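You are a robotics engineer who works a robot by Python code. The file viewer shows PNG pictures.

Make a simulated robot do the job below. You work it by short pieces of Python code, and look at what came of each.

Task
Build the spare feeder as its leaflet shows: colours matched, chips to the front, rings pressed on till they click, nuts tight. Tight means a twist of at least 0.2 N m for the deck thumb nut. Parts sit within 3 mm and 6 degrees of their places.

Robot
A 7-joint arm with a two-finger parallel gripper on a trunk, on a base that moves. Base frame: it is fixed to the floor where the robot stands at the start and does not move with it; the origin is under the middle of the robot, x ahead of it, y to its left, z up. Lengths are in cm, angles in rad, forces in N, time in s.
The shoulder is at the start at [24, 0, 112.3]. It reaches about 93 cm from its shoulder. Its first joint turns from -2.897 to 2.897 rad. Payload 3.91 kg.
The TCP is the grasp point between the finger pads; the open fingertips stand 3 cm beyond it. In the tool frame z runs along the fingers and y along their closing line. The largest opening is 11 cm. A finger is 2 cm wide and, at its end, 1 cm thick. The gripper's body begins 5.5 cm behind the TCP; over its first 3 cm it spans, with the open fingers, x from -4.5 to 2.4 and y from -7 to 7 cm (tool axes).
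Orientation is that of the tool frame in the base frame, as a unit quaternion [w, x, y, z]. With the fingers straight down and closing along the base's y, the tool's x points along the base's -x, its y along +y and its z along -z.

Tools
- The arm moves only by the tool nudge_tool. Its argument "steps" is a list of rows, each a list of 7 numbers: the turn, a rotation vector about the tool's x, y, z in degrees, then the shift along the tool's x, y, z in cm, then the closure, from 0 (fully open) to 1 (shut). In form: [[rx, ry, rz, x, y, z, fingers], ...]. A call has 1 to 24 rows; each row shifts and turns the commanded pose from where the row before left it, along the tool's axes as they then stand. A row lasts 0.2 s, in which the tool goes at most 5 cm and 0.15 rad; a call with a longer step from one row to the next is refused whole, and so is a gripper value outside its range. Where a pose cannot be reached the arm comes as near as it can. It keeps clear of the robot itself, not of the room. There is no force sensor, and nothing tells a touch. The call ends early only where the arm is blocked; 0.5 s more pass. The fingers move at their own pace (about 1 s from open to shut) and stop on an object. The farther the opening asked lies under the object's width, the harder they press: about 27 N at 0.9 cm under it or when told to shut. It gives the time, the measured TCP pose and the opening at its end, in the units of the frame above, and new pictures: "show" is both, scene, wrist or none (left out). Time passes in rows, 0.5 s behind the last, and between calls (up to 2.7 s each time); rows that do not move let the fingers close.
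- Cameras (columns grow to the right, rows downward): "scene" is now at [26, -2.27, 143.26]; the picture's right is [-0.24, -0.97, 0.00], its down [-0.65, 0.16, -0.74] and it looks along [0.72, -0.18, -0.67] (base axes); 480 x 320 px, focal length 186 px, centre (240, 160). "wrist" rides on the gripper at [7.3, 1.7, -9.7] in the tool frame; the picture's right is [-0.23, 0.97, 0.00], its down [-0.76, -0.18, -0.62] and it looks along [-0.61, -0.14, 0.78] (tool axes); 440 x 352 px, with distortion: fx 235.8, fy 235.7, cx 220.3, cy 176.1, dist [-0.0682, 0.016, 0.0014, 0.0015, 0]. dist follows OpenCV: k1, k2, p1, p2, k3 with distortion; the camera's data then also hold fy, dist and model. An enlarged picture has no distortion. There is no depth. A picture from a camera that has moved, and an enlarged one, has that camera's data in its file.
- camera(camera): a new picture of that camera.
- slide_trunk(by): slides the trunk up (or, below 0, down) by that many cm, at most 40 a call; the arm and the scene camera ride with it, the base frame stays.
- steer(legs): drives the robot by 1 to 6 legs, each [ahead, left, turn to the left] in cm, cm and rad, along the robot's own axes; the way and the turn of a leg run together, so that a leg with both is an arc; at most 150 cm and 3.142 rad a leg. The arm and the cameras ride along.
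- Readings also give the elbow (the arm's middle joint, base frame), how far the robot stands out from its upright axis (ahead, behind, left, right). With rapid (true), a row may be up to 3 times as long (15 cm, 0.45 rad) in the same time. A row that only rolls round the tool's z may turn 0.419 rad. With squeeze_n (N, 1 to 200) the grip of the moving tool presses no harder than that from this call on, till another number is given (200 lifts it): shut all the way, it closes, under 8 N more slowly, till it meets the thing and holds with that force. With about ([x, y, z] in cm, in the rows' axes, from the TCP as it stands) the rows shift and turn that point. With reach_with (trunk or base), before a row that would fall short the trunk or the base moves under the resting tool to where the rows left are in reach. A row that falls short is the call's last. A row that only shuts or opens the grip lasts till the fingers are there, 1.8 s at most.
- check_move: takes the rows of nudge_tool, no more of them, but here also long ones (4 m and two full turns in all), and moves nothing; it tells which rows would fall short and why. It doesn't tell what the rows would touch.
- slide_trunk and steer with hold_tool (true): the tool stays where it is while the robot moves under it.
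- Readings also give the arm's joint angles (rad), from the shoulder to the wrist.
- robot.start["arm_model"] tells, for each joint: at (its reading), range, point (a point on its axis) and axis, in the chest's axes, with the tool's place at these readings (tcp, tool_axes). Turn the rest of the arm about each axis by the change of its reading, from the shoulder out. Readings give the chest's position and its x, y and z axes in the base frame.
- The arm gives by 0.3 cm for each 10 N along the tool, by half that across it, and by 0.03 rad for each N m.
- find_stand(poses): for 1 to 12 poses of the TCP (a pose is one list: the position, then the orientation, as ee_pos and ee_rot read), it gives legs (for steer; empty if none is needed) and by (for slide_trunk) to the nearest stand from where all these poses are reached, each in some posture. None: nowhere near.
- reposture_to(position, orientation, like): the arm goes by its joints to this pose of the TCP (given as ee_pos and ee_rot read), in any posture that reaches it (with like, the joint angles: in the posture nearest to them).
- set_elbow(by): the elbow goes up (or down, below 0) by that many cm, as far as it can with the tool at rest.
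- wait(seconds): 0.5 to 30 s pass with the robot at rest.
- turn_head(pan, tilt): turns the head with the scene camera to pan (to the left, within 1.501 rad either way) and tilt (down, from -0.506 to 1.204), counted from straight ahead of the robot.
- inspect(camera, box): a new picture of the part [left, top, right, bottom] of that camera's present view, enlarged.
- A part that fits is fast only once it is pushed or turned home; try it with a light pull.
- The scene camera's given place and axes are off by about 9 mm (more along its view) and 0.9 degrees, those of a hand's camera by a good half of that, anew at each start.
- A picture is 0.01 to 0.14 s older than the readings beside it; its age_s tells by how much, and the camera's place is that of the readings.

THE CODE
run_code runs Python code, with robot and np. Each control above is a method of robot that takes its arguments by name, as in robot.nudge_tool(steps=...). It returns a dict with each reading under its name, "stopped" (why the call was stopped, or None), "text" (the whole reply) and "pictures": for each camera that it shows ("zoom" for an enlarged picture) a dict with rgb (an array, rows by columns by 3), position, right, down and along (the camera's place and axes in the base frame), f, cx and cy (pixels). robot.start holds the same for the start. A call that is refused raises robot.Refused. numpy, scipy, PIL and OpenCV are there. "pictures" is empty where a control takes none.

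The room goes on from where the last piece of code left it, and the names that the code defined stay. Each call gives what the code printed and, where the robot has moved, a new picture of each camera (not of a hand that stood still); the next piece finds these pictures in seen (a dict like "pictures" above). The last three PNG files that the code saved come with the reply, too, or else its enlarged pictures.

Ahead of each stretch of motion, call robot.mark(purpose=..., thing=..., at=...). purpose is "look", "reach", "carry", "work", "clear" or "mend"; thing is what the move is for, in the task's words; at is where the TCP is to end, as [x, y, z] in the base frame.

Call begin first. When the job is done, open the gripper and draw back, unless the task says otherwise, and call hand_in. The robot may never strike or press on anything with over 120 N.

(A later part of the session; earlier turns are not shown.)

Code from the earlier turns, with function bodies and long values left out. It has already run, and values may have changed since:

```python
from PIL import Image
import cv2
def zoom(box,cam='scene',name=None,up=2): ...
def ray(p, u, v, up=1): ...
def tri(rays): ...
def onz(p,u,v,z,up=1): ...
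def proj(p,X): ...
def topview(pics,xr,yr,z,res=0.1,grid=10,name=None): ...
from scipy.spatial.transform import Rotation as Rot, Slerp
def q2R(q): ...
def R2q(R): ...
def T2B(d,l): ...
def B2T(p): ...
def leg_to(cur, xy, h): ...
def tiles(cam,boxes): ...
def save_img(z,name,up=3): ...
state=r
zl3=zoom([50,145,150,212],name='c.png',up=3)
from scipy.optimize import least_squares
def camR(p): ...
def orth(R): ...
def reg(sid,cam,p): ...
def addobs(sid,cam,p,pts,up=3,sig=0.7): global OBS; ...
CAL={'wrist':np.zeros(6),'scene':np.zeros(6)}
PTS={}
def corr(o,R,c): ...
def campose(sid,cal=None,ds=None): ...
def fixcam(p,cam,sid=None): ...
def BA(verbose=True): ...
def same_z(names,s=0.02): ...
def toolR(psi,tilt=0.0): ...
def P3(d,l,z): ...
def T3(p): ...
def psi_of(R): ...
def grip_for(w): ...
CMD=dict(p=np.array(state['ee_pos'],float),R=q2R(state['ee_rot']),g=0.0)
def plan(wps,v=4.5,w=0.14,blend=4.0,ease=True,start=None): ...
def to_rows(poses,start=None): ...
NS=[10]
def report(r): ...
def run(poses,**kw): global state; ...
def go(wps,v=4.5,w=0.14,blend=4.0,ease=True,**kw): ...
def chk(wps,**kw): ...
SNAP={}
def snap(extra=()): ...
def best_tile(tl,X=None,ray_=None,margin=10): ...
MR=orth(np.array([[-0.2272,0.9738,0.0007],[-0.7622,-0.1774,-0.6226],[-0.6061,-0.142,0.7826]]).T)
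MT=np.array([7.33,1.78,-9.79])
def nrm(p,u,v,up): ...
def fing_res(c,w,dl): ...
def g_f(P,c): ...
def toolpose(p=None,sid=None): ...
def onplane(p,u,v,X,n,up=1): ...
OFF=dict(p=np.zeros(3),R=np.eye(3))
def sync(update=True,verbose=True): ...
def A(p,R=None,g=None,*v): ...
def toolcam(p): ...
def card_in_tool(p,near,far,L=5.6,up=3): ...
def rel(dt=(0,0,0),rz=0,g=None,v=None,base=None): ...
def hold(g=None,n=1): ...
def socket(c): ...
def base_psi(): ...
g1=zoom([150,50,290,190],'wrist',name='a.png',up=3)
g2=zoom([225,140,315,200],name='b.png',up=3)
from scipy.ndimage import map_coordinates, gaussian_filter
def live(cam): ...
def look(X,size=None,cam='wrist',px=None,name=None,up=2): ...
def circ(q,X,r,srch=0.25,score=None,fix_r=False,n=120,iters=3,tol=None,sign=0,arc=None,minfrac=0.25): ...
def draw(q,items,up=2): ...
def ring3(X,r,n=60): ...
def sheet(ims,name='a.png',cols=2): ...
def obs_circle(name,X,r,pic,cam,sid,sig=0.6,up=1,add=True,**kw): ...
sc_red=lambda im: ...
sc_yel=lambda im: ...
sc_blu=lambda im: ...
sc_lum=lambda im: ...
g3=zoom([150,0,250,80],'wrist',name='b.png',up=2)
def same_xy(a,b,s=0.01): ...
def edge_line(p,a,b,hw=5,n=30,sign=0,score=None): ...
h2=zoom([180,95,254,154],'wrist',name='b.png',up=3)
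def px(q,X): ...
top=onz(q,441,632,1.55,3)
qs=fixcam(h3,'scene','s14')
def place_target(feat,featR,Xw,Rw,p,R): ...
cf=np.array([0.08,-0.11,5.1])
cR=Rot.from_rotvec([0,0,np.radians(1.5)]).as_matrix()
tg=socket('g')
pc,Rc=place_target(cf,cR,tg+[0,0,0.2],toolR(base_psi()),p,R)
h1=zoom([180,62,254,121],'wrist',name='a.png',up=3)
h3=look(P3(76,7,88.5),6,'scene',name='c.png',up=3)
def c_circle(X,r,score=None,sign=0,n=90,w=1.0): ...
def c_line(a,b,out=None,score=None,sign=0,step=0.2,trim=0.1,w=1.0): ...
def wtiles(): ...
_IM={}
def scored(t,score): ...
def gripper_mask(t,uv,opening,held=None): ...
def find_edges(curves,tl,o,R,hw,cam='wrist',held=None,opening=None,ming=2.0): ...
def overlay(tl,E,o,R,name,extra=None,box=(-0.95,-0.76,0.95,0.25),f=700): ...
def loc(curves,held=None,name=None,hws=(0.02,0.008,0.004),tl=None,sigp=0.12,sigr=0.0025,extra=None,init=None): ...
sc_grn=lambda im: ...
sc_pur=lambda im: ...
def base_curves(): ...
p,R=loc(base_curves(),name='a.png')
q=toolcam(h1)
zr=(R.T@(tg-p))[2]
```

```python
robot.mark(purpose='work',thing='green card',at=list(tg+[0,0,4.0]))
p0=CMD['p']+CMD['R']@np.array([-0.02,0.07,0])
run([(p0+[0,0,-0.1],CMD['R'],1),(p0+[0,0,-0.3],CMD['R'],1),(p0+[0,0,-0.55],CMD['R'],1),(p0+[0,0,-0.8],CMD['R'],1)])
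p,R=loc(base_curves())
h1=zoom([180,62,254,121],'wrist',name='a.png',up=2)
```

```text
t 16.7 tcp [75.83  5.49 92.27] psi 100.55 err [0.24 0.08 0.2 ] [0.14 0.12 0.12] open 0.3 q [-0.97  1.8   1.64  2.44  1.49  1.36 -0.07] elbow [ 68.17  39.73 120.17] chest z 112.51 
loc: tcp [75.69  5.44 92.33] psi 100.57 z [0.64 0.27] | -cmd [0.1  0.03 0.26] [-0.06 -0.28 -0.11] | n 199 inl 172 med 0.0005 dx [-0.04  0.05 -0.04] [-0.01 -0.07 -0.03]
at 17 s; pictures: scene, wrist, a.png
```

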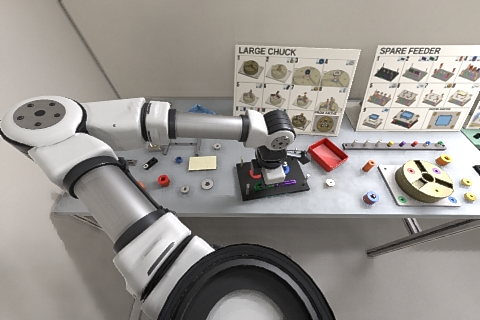

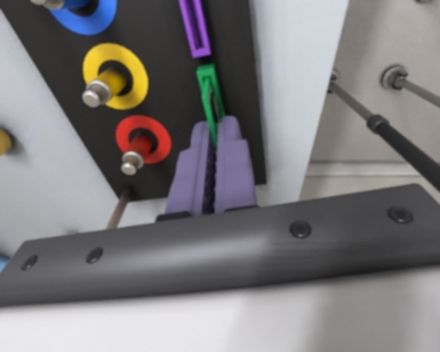

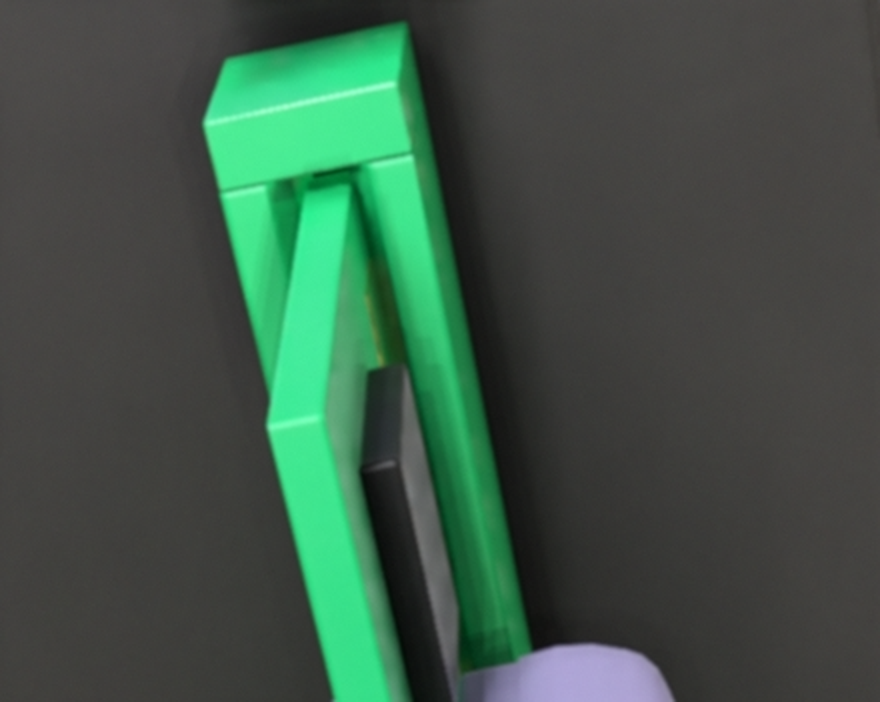

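```python
h3=look(P3(76,7,88.5),6,'scene')
Image.fromarray(h3['rgb'][110:220,180:345]).resize((1320,880),Image.LANCZOS).save('c.png')
q=toolcam(h1);zr=(R.T@(tg-p))[2];print('socket',R.T@(tg-p))
print('slot',onz(q,222,193,zr,2),onz(q,412,152,zr,2))
for z in(4.9,5.0,5.15):print(onz(q,328,187,z,2))
for z in(1.4,1.5,1.55):print(onz(q,295,423,z,2))
h1=zoom([180,62,254,121],'wrist',name='a.png',up=3)
```

```text
socket [ 0.15 -0.16  4.74]
slot [ 3.02 -0.55  4.74] [3.   0.44 4.74]
[ 2.89 -0.03  4.9 ]
[ 2.86 -0.05  5.  ]
[ 2.82 -0.06  5.15]
[2.93 0.03 1.4 ]
[2.89 0.01 1.5 ]
[2.88 0.01 1.55]
at 17 s; pictures: c.png, a.png
```

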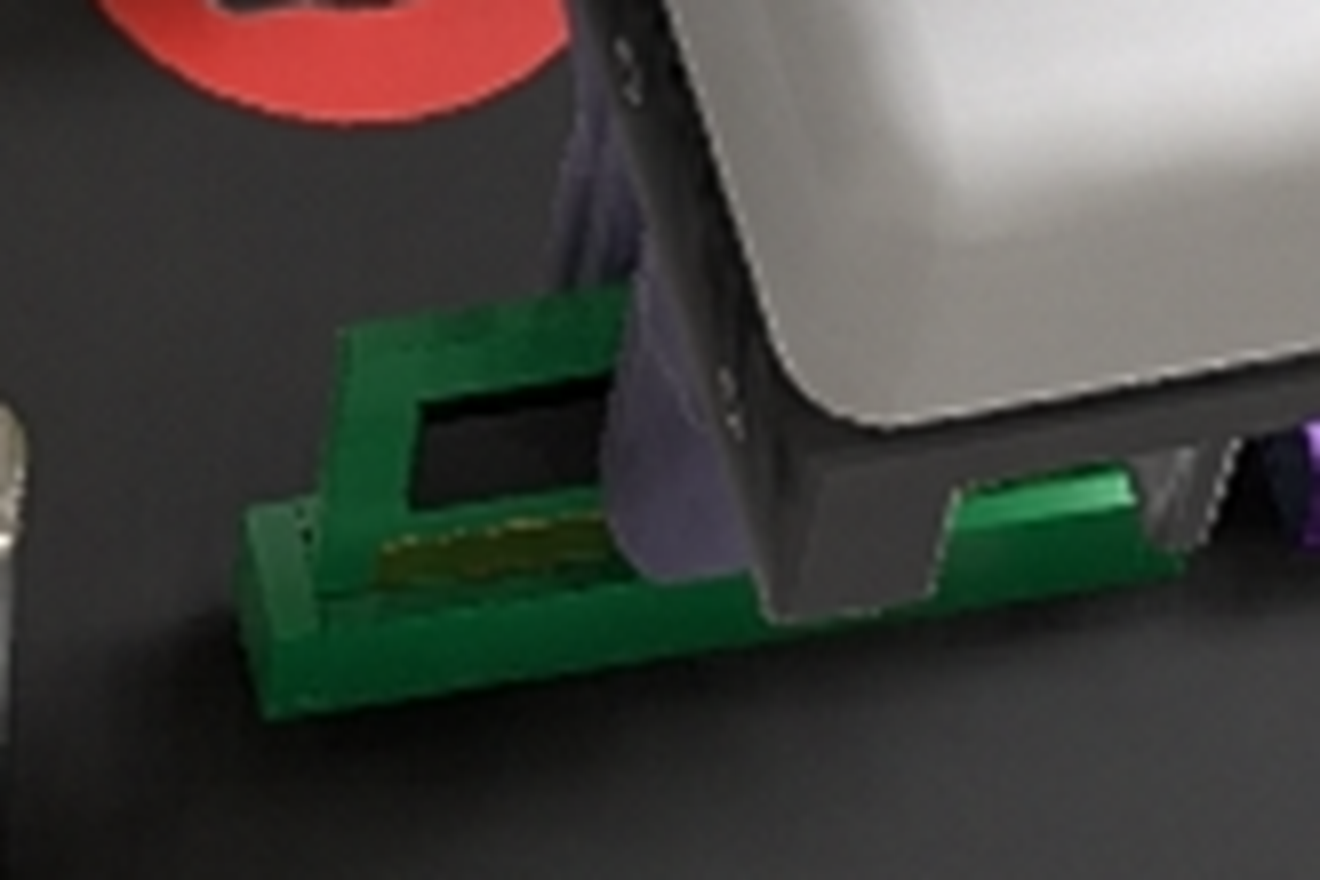

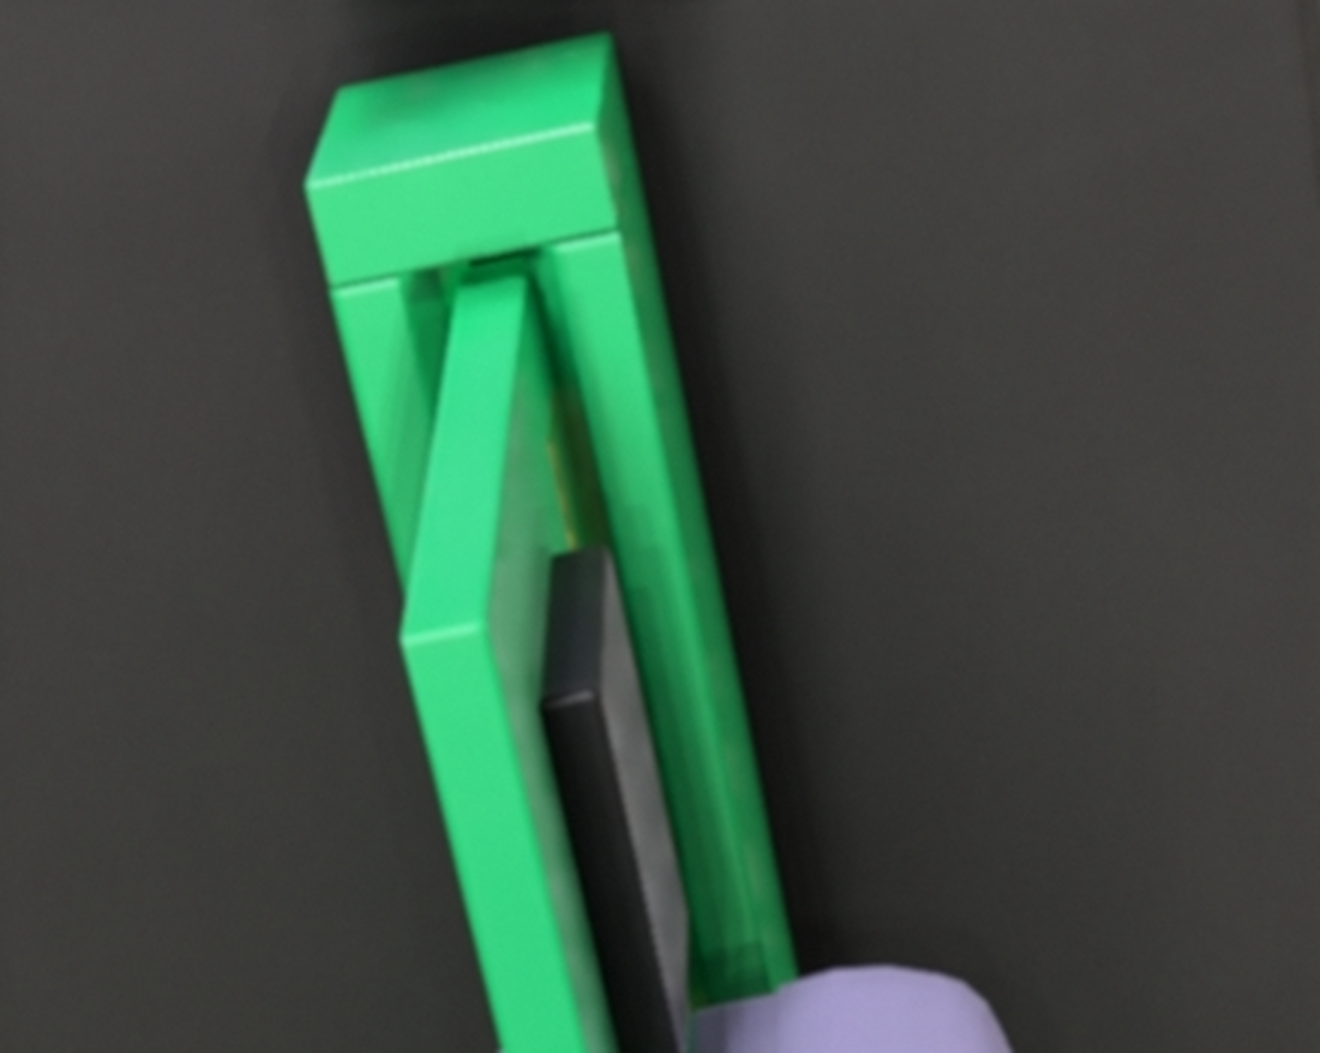

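```python
p0=CMD['p']+CMD['R']@np.array([0.04,-0.04,0])
run([(p0+[0,0,-z],CMD['R'],1) for z in(0.3,0.6,0.9,1.2)])
p,R=loc(base_curves())
h1=zoom([180,62,254,121],'wrist',name='a.png',up=2)
```

```text
t 17.7 tcp [75.71  5.37 91.6 ] psi 100.55 err [ 0.07 -0.01  0.73] [ 0.12 -0.04  0.13] open 0.3 q [-0.97  1.79  1.67  2.44  1.51  1.35 -0.07] elbow [ 68.03  39.69 119.65] chest z 112.56 
loc: tcp [75.74  5.45 91.7 ] psi 100.55 z [0.31 0.21] | -cmd [0.1  0.07 0.83] [-0.12  0.05 -0.13] | n 197 inl 169 med 0.0007 dx [ 0.12 -0.02 -0.06] [ 0.02 -0.02 -0.01]
at 18 s; pictures: scene, wrist, a.png
```

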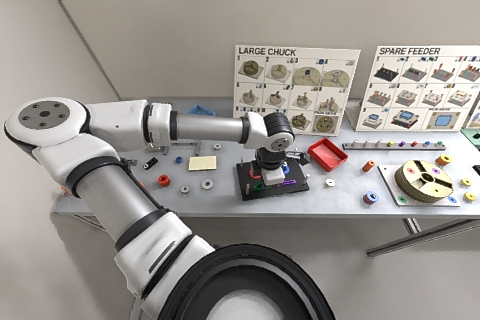

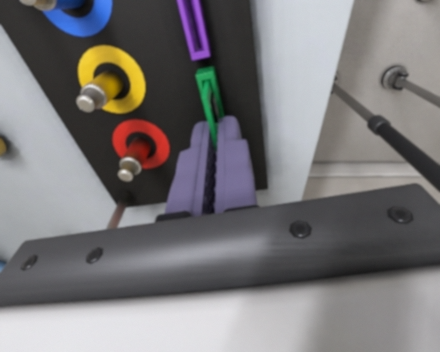

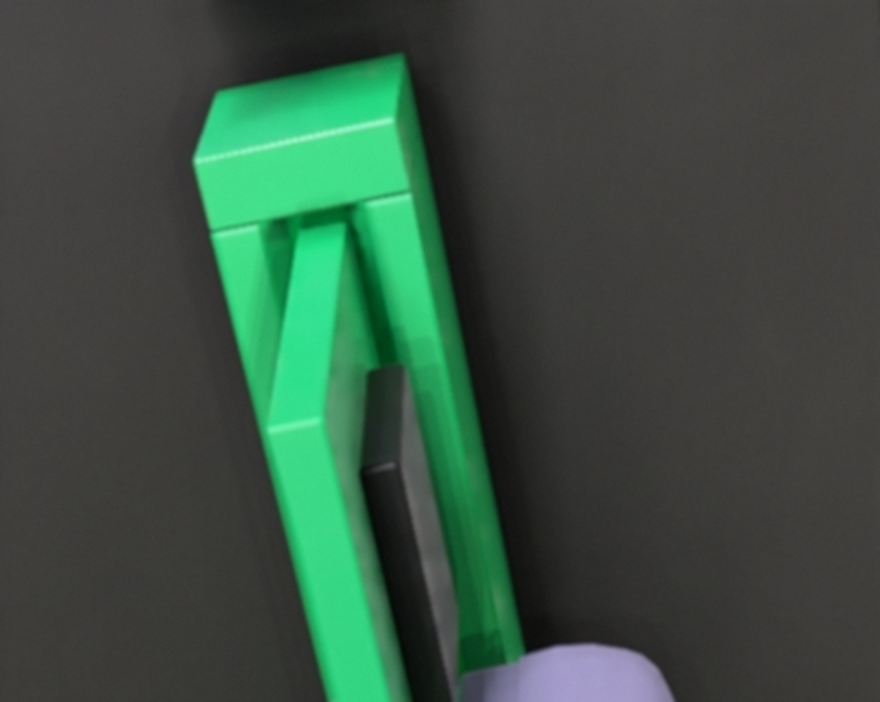

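```python
p0=CMD['p'].copy()
run([(p0+[0,0,-z],CMD['R'],1) for z in(0.25,0.45)])
p,R=loc(base_curves())
h1=zoom([180,62,254,121],'wrist');
run([(p0+[0,0,z],CMD['R'],1) for z in(0.2,0.65,0.9)])
p,R=loc(base_curves())
h2=zoom([180,62,254,121],'wrist');sheet([draw(h1,[]),draw(h2,[])])
```

```text
t 18.4 tcp [75.82  5.28 91.37] psi 100.55 err [ 0.18 -0.1   0.95] [ 0.18 -0.29  0.13] open 0.31 q [-0.96  1.79  1.68  2.44  1.52  1.35 -0.07] elbow [ 68.22  39.51 120.04] chest z 112.54 
loc: tcp [75.74  5.43 91.5 ] psi 100.50 z [0.44 0.61] | -cmd [0.1  0.05 1.08] [ 0.28 -0.08 -0.18] | n 197 inl 165 med 0.0007 dx [ 0.09  0.06 -0.04] [ 0.01 -0.01 -0.05]
t 19.5 tcp [75.78  5.35 92.01] psi 100.47 err [ 0.14 -0.03  0.24] [-0.27  0.08  0.21] open 0.3 q [-0.97  1.79  1.66  2.44  1.49  1.35 -0.07] elbow [ 68.2   39.51 120.12] chest z 112.44 
loc: tcp [75.76  5.38 92.01] psi 100.48 z [0.21 0.31] | -cmd [0.12 0.   0.24] [-0.02  0.15 -0.2 ] | n 199 inl 170 med 0.0006 dx [ 0.    0.01 -0.05] [ 0.02 -0.05 -0.03]
at 19 s; pictures: scene, wrist, a.png
```

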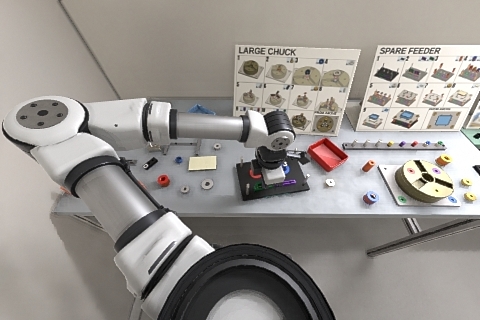

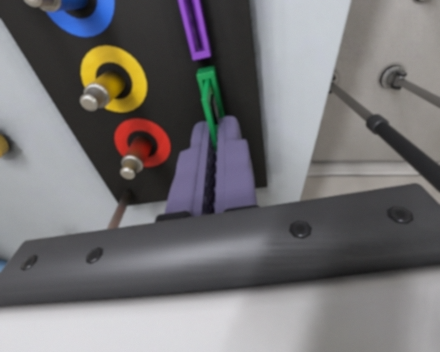

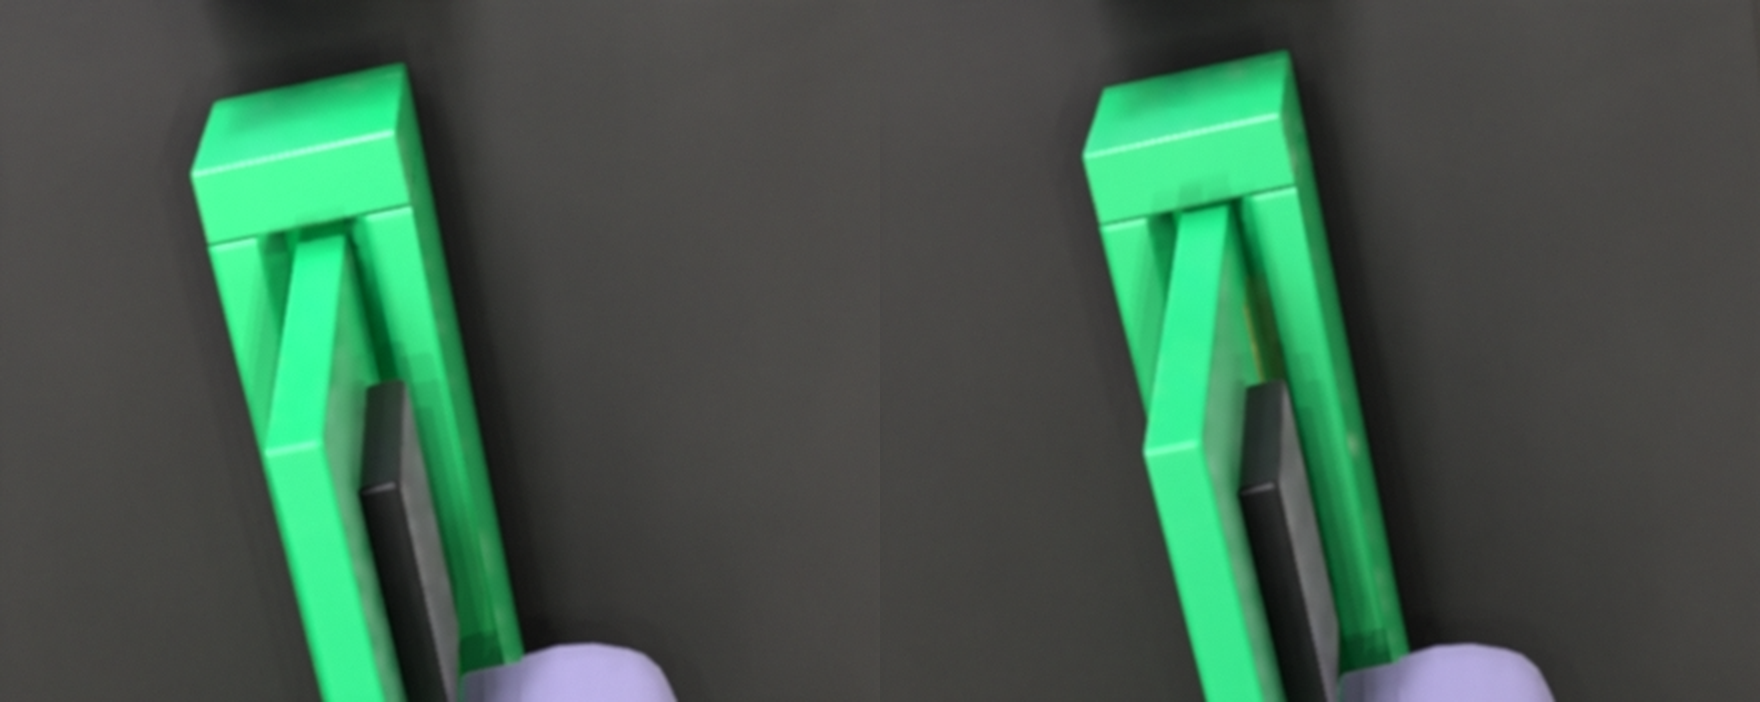

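```python
e1=zoom([165,15,239,74],'wrist',name='a.png',up=3)
qq=fixcam(g3,'wrist','w14')
top=onz(qq,465,431,87.59,2);u=socket('g')-socket('v');u/=np.linalg.norm(u)
print(T3(top),T3(onplane(qq,462,412,top,u,2)))
```

```text
[76.6   1.06 87.59] [76.69  1.08 86.65]
at 19 s; pictures: a.png
```

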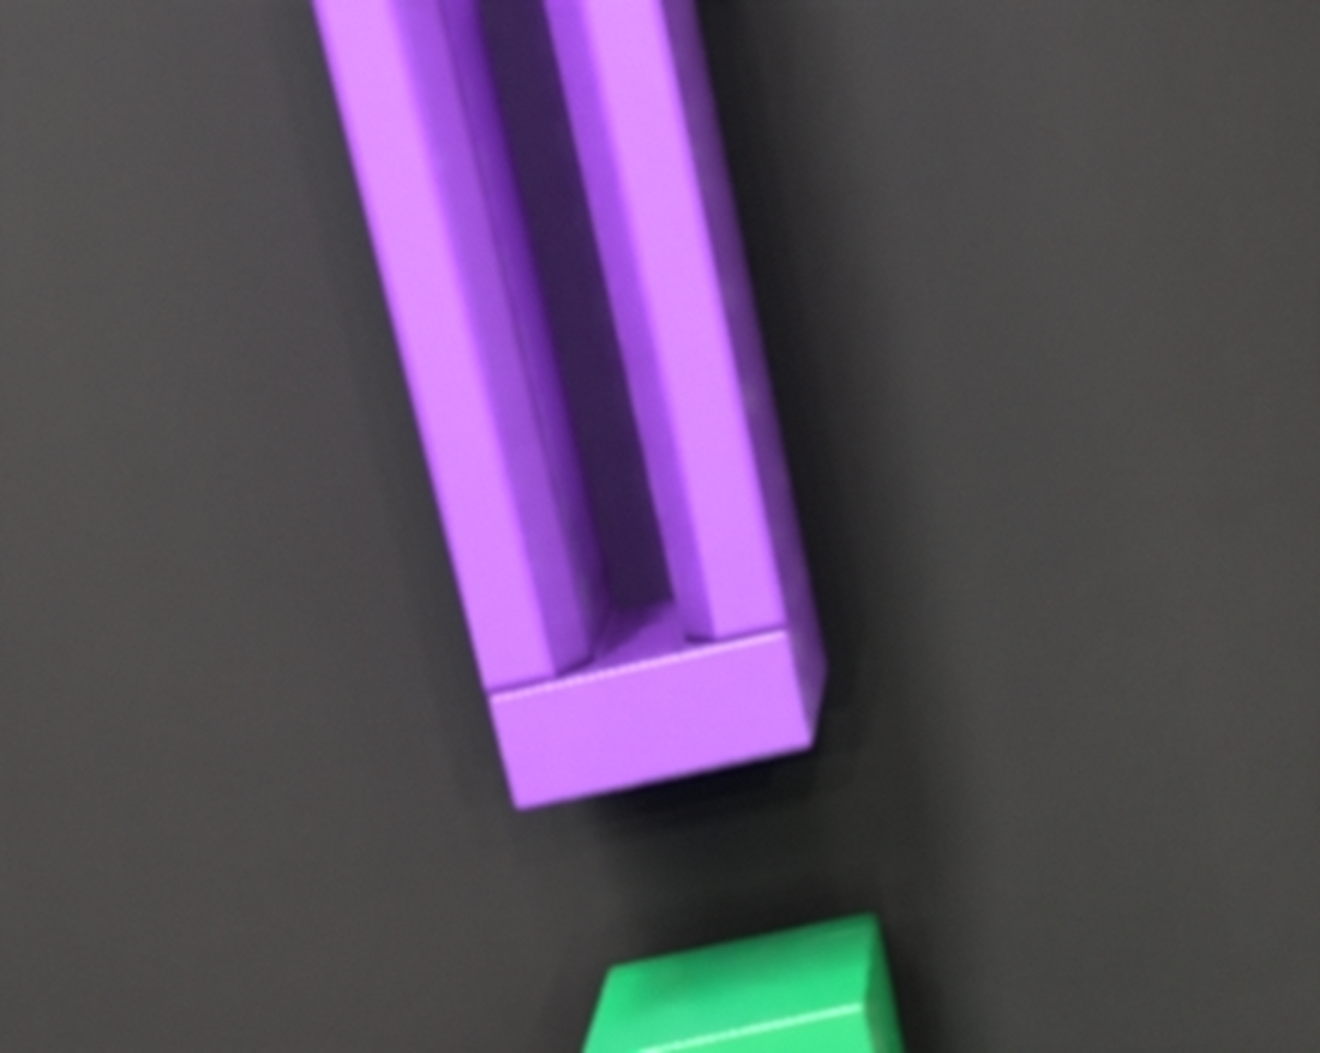

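```python
p14,R14=toolpose(g1,'w14');qs=fixcam(g2,'scene','s14')
for uv in[(423,340),(432,225),(465,490),(500,130),(520,60),(1020,120),(1412,200),(1290,322)]:
    print(uv,[R14.T@(onplane(qs,*uv,p14+R14[:,1]*y,R14[:,1],3)-p14) for y in(0,2)])
k1=zoom([200,85,330,172],name='a.png',up=3)
k2=zoom([20,95,140,215],name='b.png',up=2)
```

```text
(423, 340) [array([-4.72,  0.  , -8.2 ]), array([ -5.23,   2.  , -11.06])]
(432, 225) [array([ -4.7 ,   0.  , -11.13]), array([ -5.21,   2.  , -13.77])]
(465, 490) [array([-3.82, -0.  , -3.62]), array([-4.4 ,  2.  , -6.83])]
(500, 130) [array([ -3.78,   0.  , -13.15]), array([ -4.36,   2.  , -15.64])]
(520, 60) [array([ -3.59,   0.  , -14.64]), array([ -4.18,   2.  , -17.02])]
(1020, 120) [array([  4.27,  -0.  , -11.73]), array([  3.09,   2.  , -14.32])]
(1412, 200) [array([11.57, -0.  , -8.22]), array([  9.84,   2.  , -11.08])]
(1290, 322) [array([10.38, -0.  , -5.15]), array([ 8.74,  2.  , -8.24])]
at 19 s; pictures: a.png, b.png
```

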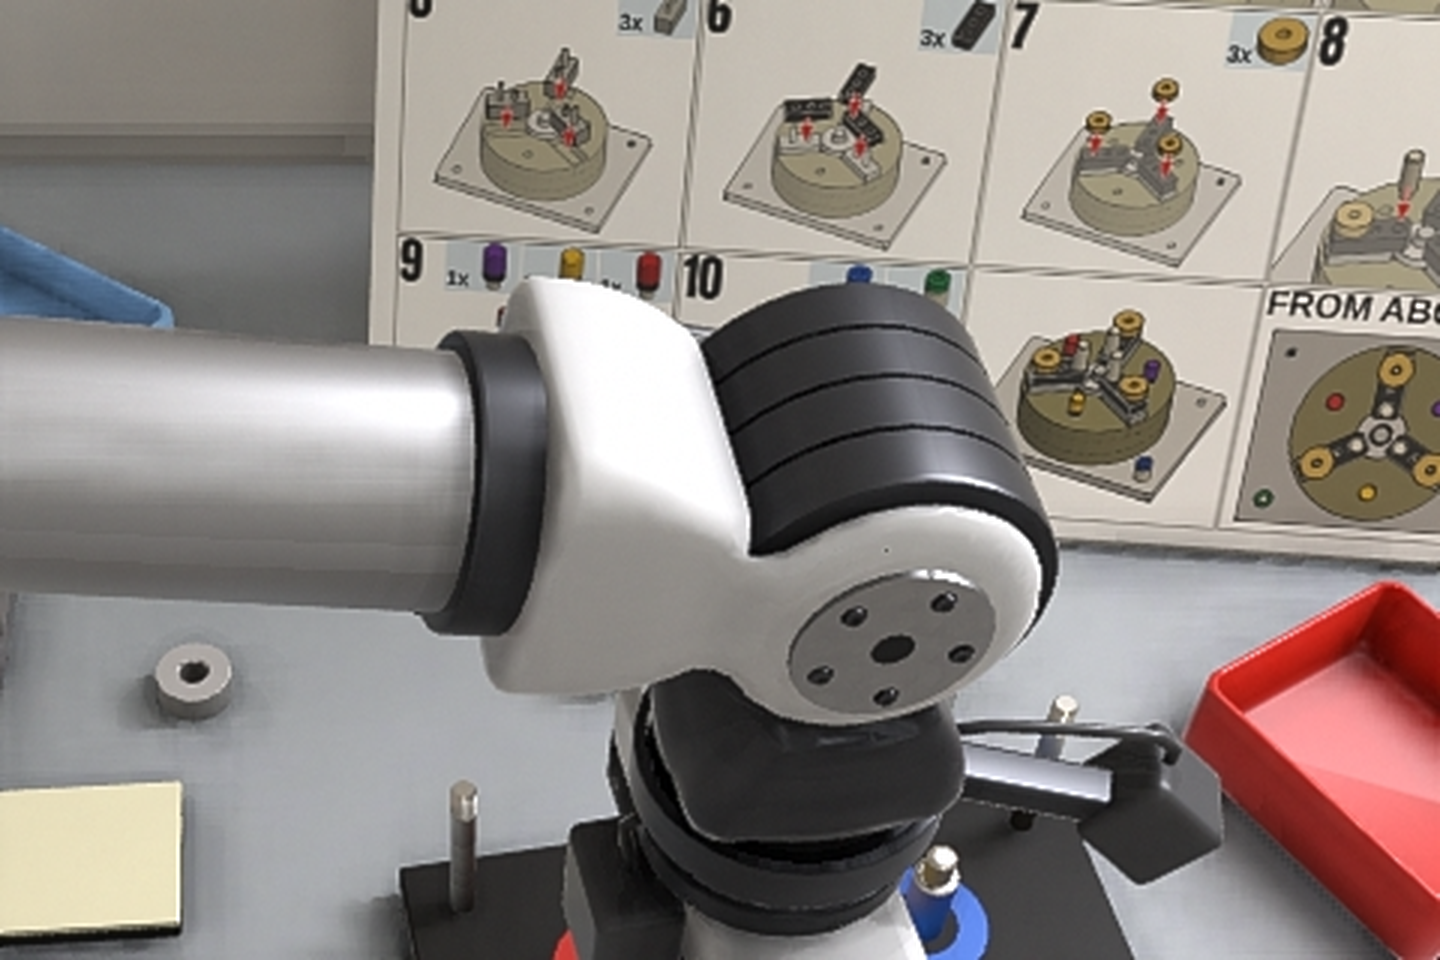

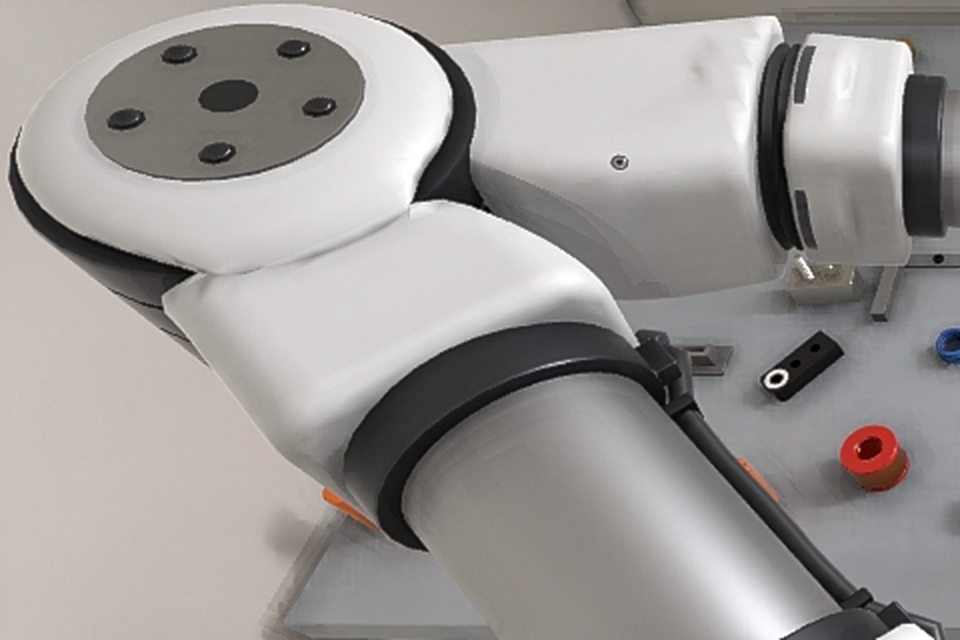

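```python
p0=CMD['p'].copy()
run([(p0+[0,0,-0.3],CMD['R'],1),(p0+[0,0,-0.62],CMD['R'],1),(p0+[0,0,-0.62],CMD['R'],1),(p0+[0,0,-0.62],CMD['R'],grip_for(2.2))])
OFF['p']=P3(0.2,0,0.1);OFF['R']=np.eye(3)
cv=(PTS['cvL']+PTS['cvR'])/2;print(T3(cv),T3(PTS['cvL']-PTS['cvR']))
robot.mark(purpose='reach',thing='purple card',at=list(cv+[0,0,2.45]))
go([(CMD['p']+[0,0,8],None,None,3),A(cv+[0,0,10],toolR(88.8)),A(cv+[0,0,4.0],None,None,2.5)],blend=5)
sync()
g1=zoom([150,50,290,190],'wrist',name='a.png',up=3)
g2=look(socket('g'),8,'scene',name='b.png',up=3)
```

```text
t 20.7 tcp [75.74  5.24 91.28] psi 100.55 err [ 0.1  -0.14  0.13] [-0.04 -0.02  0.13] open 2.22 q [-0.96  1.78  1.68  2.44  1.52  1.34 -0.07] elbow [ 67.92  39.63 119.85] chest z 112.43 
[87.71 63.13 89.04] [ 0.13  5.63 -0.02]
t 25.0 tcp [87.68 63.15 93.04] psi 88.93 err [0.17 0.03 0.1 ] [-0.22  0.13 -0.13] open 2.22 q [-1.4   1.61  1.6   1.05  1.52  1.57  1.94] elbow [ 54.7   47.63 113.44] chest z 112.37 
cam-tcp [87.49 63.09 93.04] psi 88.86 zaxis(deg) [-0.29 -0.11] | minus cmd [-0.01 -0.04  0.09] [-0.11  0.29  0.06]
at 25 s; pictures: scene, wrist, a.png, b.png
```

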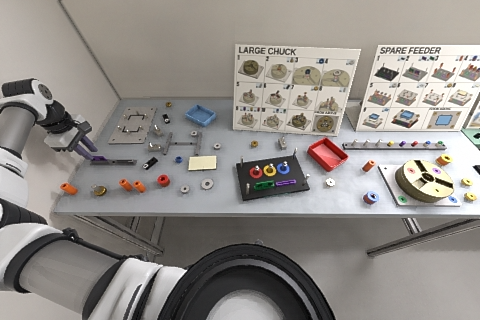

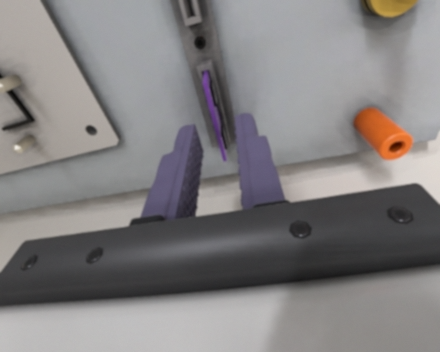

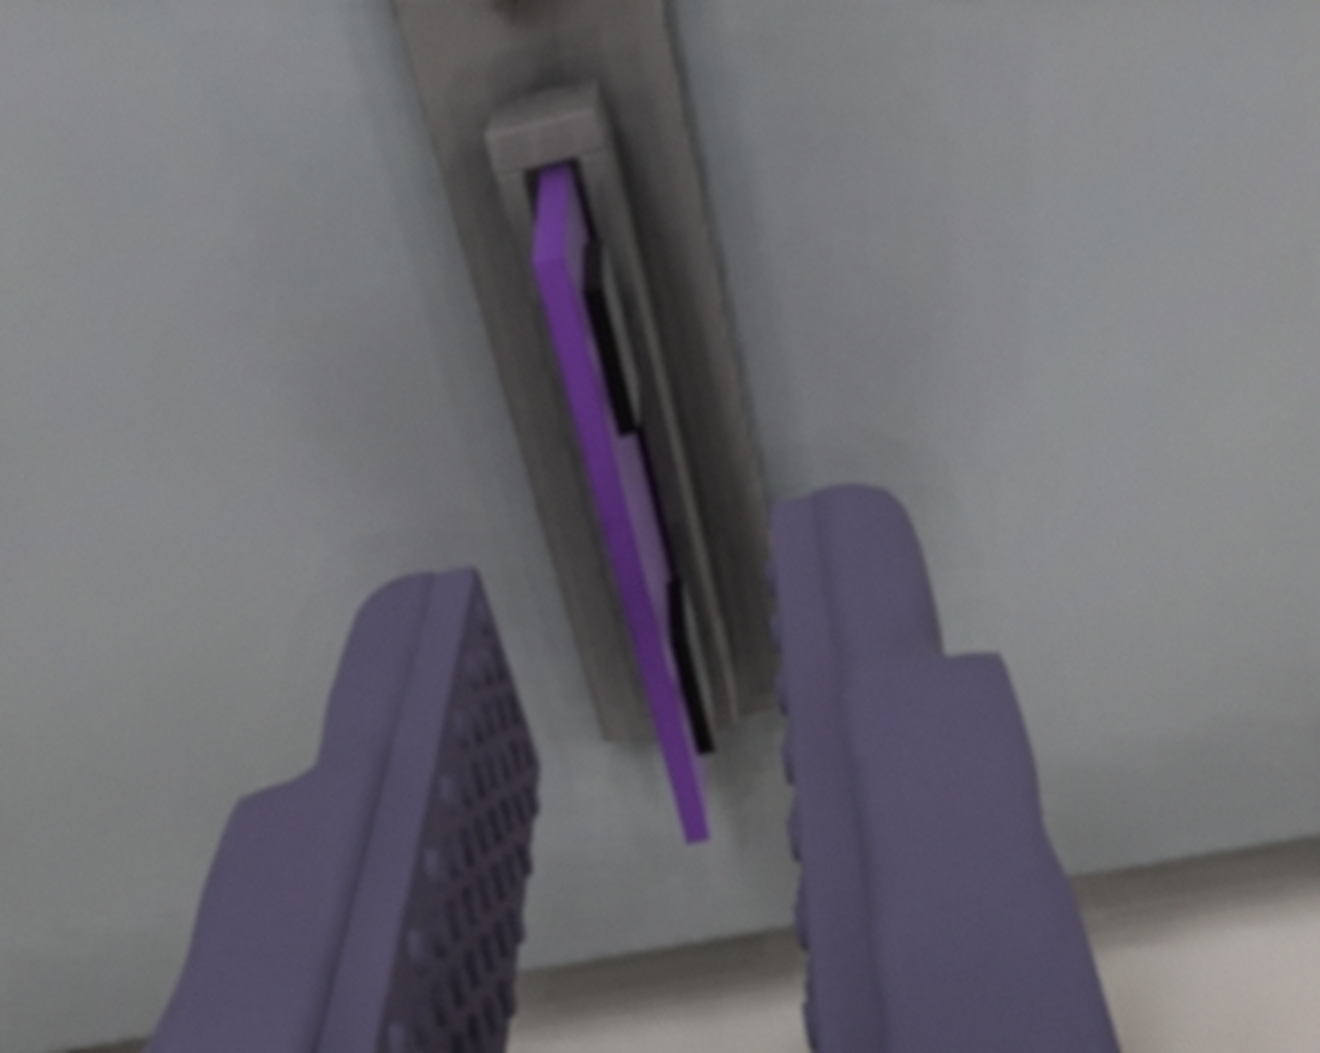

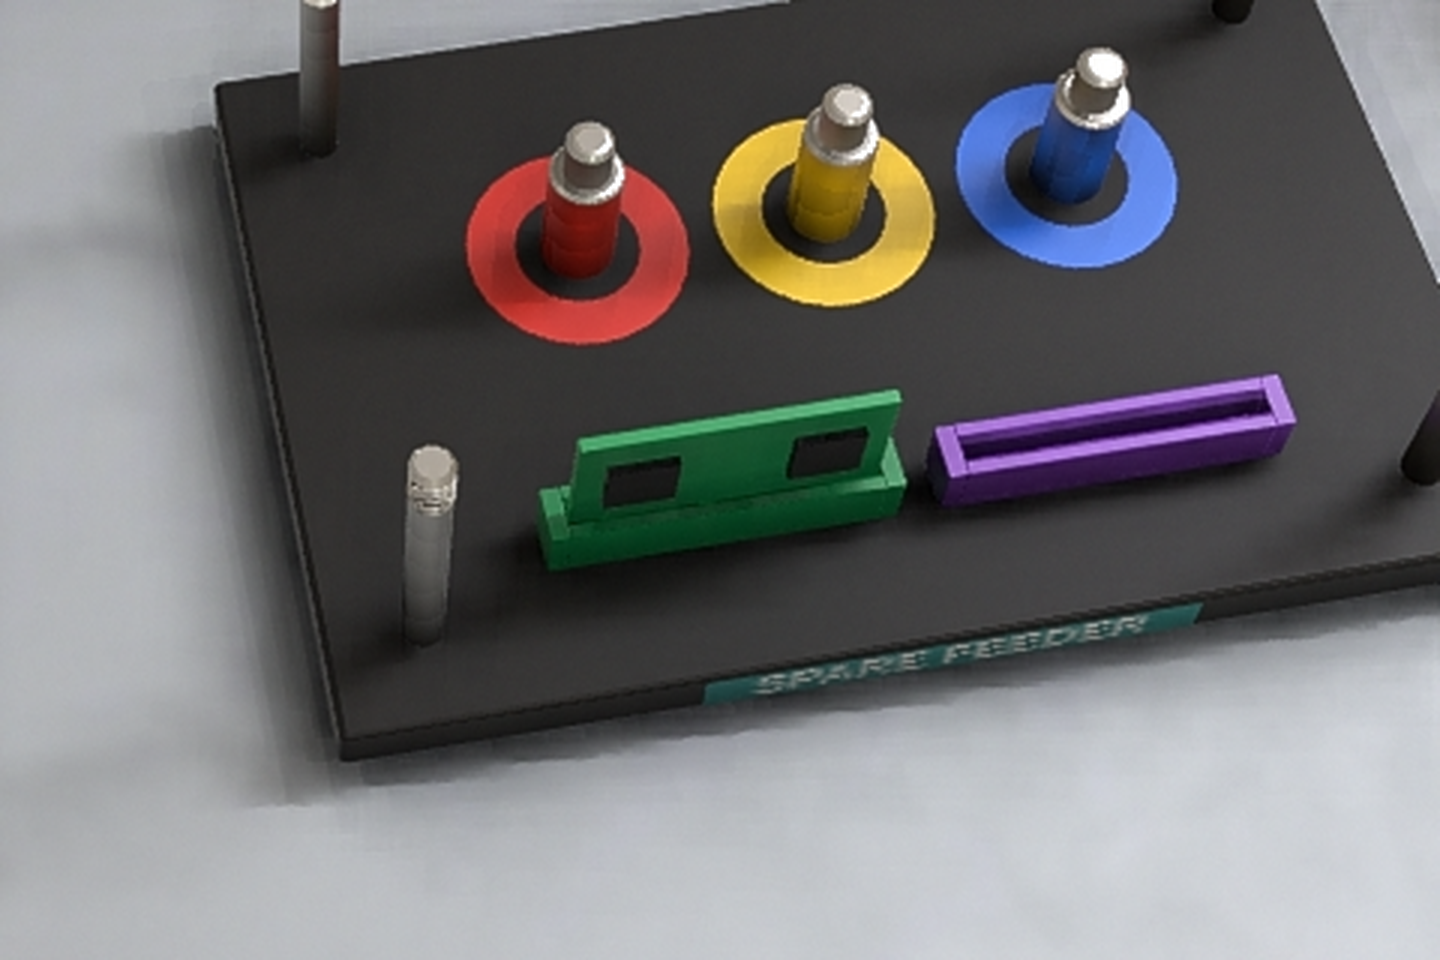

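```python
c,yaw=card_in_tool(g1,(549,261),(698,841));print(c,yaw)
sid='w%d'%NS[0];snap()
addobs(sid,'wrist',g1,dict(cvR=(549,261),cvL=(698,841)))
addobs('s%d'%NS[0],'scene',g2,dict(gBL=(539,491),vBL=(935,428),vBR=(1277,375),vFR=(1296,422),vFL=(951,476),sFL=(432,464),tR=(590,140),tY=(849,101),tB=(1102,64),pBL=(216,86),pFL=(339,743)))
g3=zoom([340,90,440,170],'wrist',name='a.png',up=2);g4=zoom([0,70,125,170],'wrist',name='b.png',up=2)
g5=look(P3(80,66,90),14,'scene',name='c.png',up=3)
```

```text
[-0.   -0.18  4.16] 0.22147937658469843
at 25 s; pictures: a.png, b.png, c.png
```

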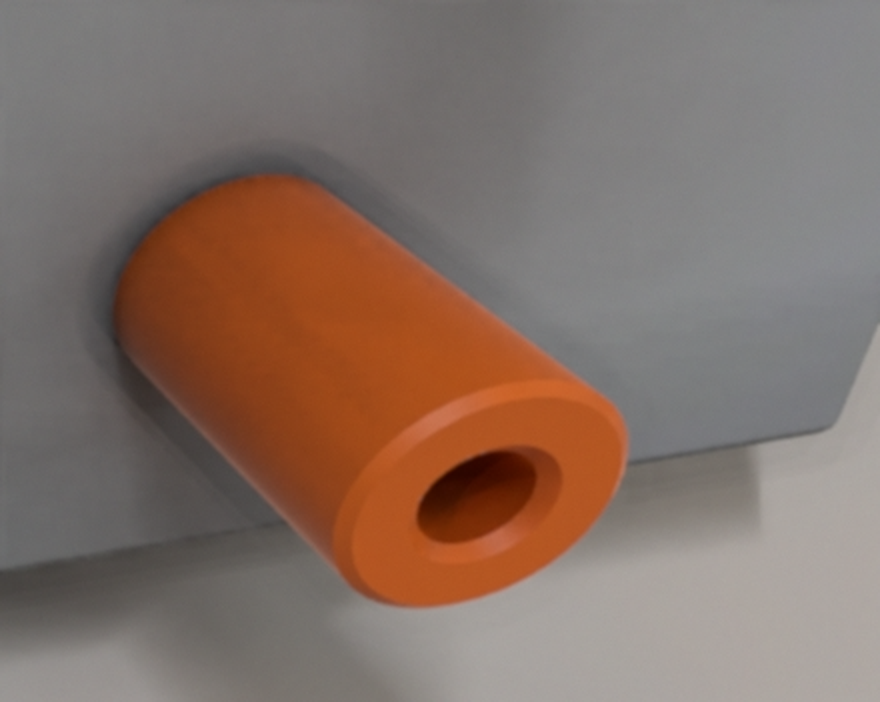

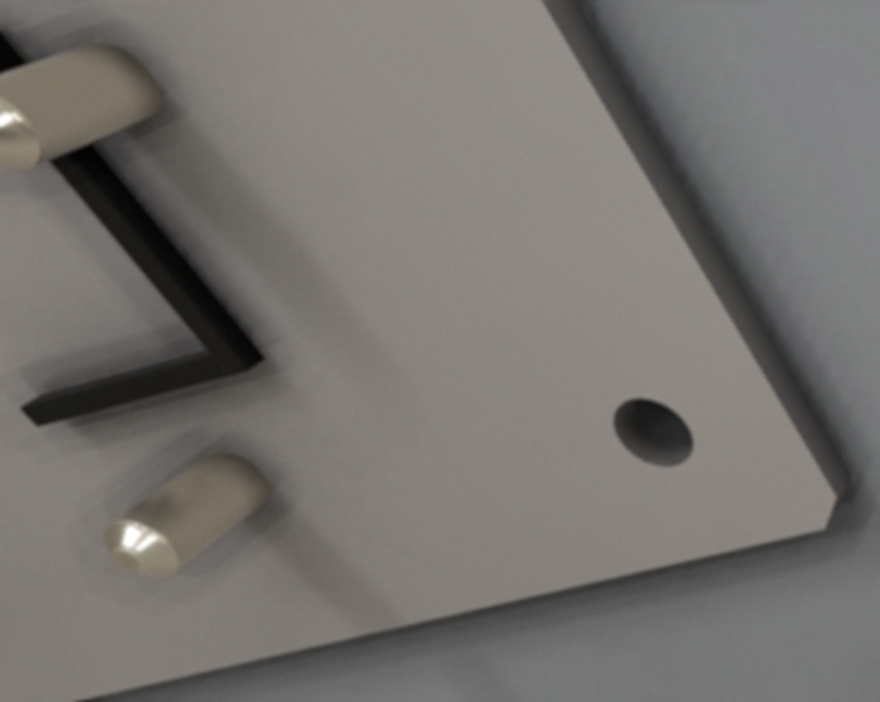

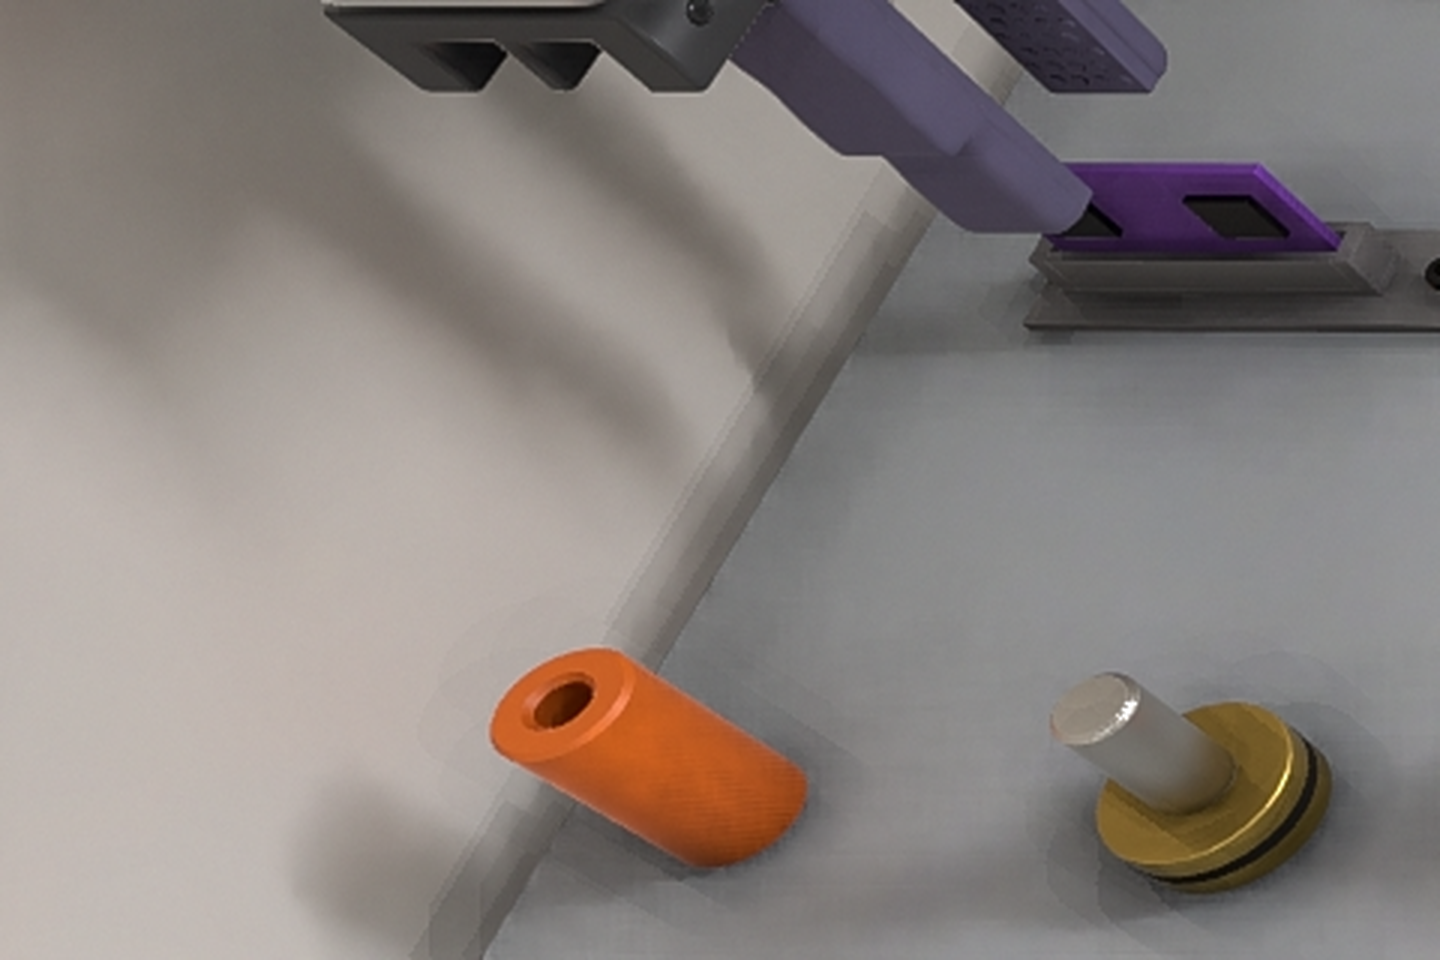

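```python
addobs(sid,'wrist',g3,dict(sp4=(487,501)),up=2);addobs(sid,'wrist',g4,dict(dhFL=(654,432),dpFL=(133,556)),up=2)
addobs('s%d'%NS[0],'scene',g5,dict(sp4=(561,704),pist=(1092,709),cvR=(1258,166)))
addobs('s3','scene',zl3,dict(sp4=(205,582)))
BA()
p,R=toolpose(g1,sid);print(R.T@((PTS['cvL']+PTS['cvR'])/2-p),T3(PTS['sp4']),np.linalg.norm(PTS['cvL']-PTS['cvR']))
w=rel((0.0,-0.17,1.62),0.2,grip_for(1.2))
ps=plan([w],v=0.8)
run(ps+[(w[0],w[1],1.0)])
g1=zoom([150,50,290,190],'wrist',name='a.png',up=3)
```

```text
rms 0.55 n 180
wrist [0.13 0.41 0.57] [-0.15 -0.15 -0.56] +- [0.03 0.03 0.02] [0.1  0.09 0.06]
scene [-0.25 -0.91  2.05] [0.19 0.09 0.75] +- [0.13 0.14 0.11] [0.13 0.11 0.09]
[ 0.08 -0.15  3.97] [76.08 67.26 89.3 ] 5.55434192841439
t 26.8 tcp [87.76 63.12 91.47] psi 88.52 err [ 0.08 -0.01  0.15] [-0.16  0.03  0.08] open 0.13 q [-1.39  1.59  1.61  1.04  1.54  1.55  1.95] elbow [ 55.4   47.4  112.86] chest z 112.37
at 27 s; pictures: scene, wrist, a.png
```

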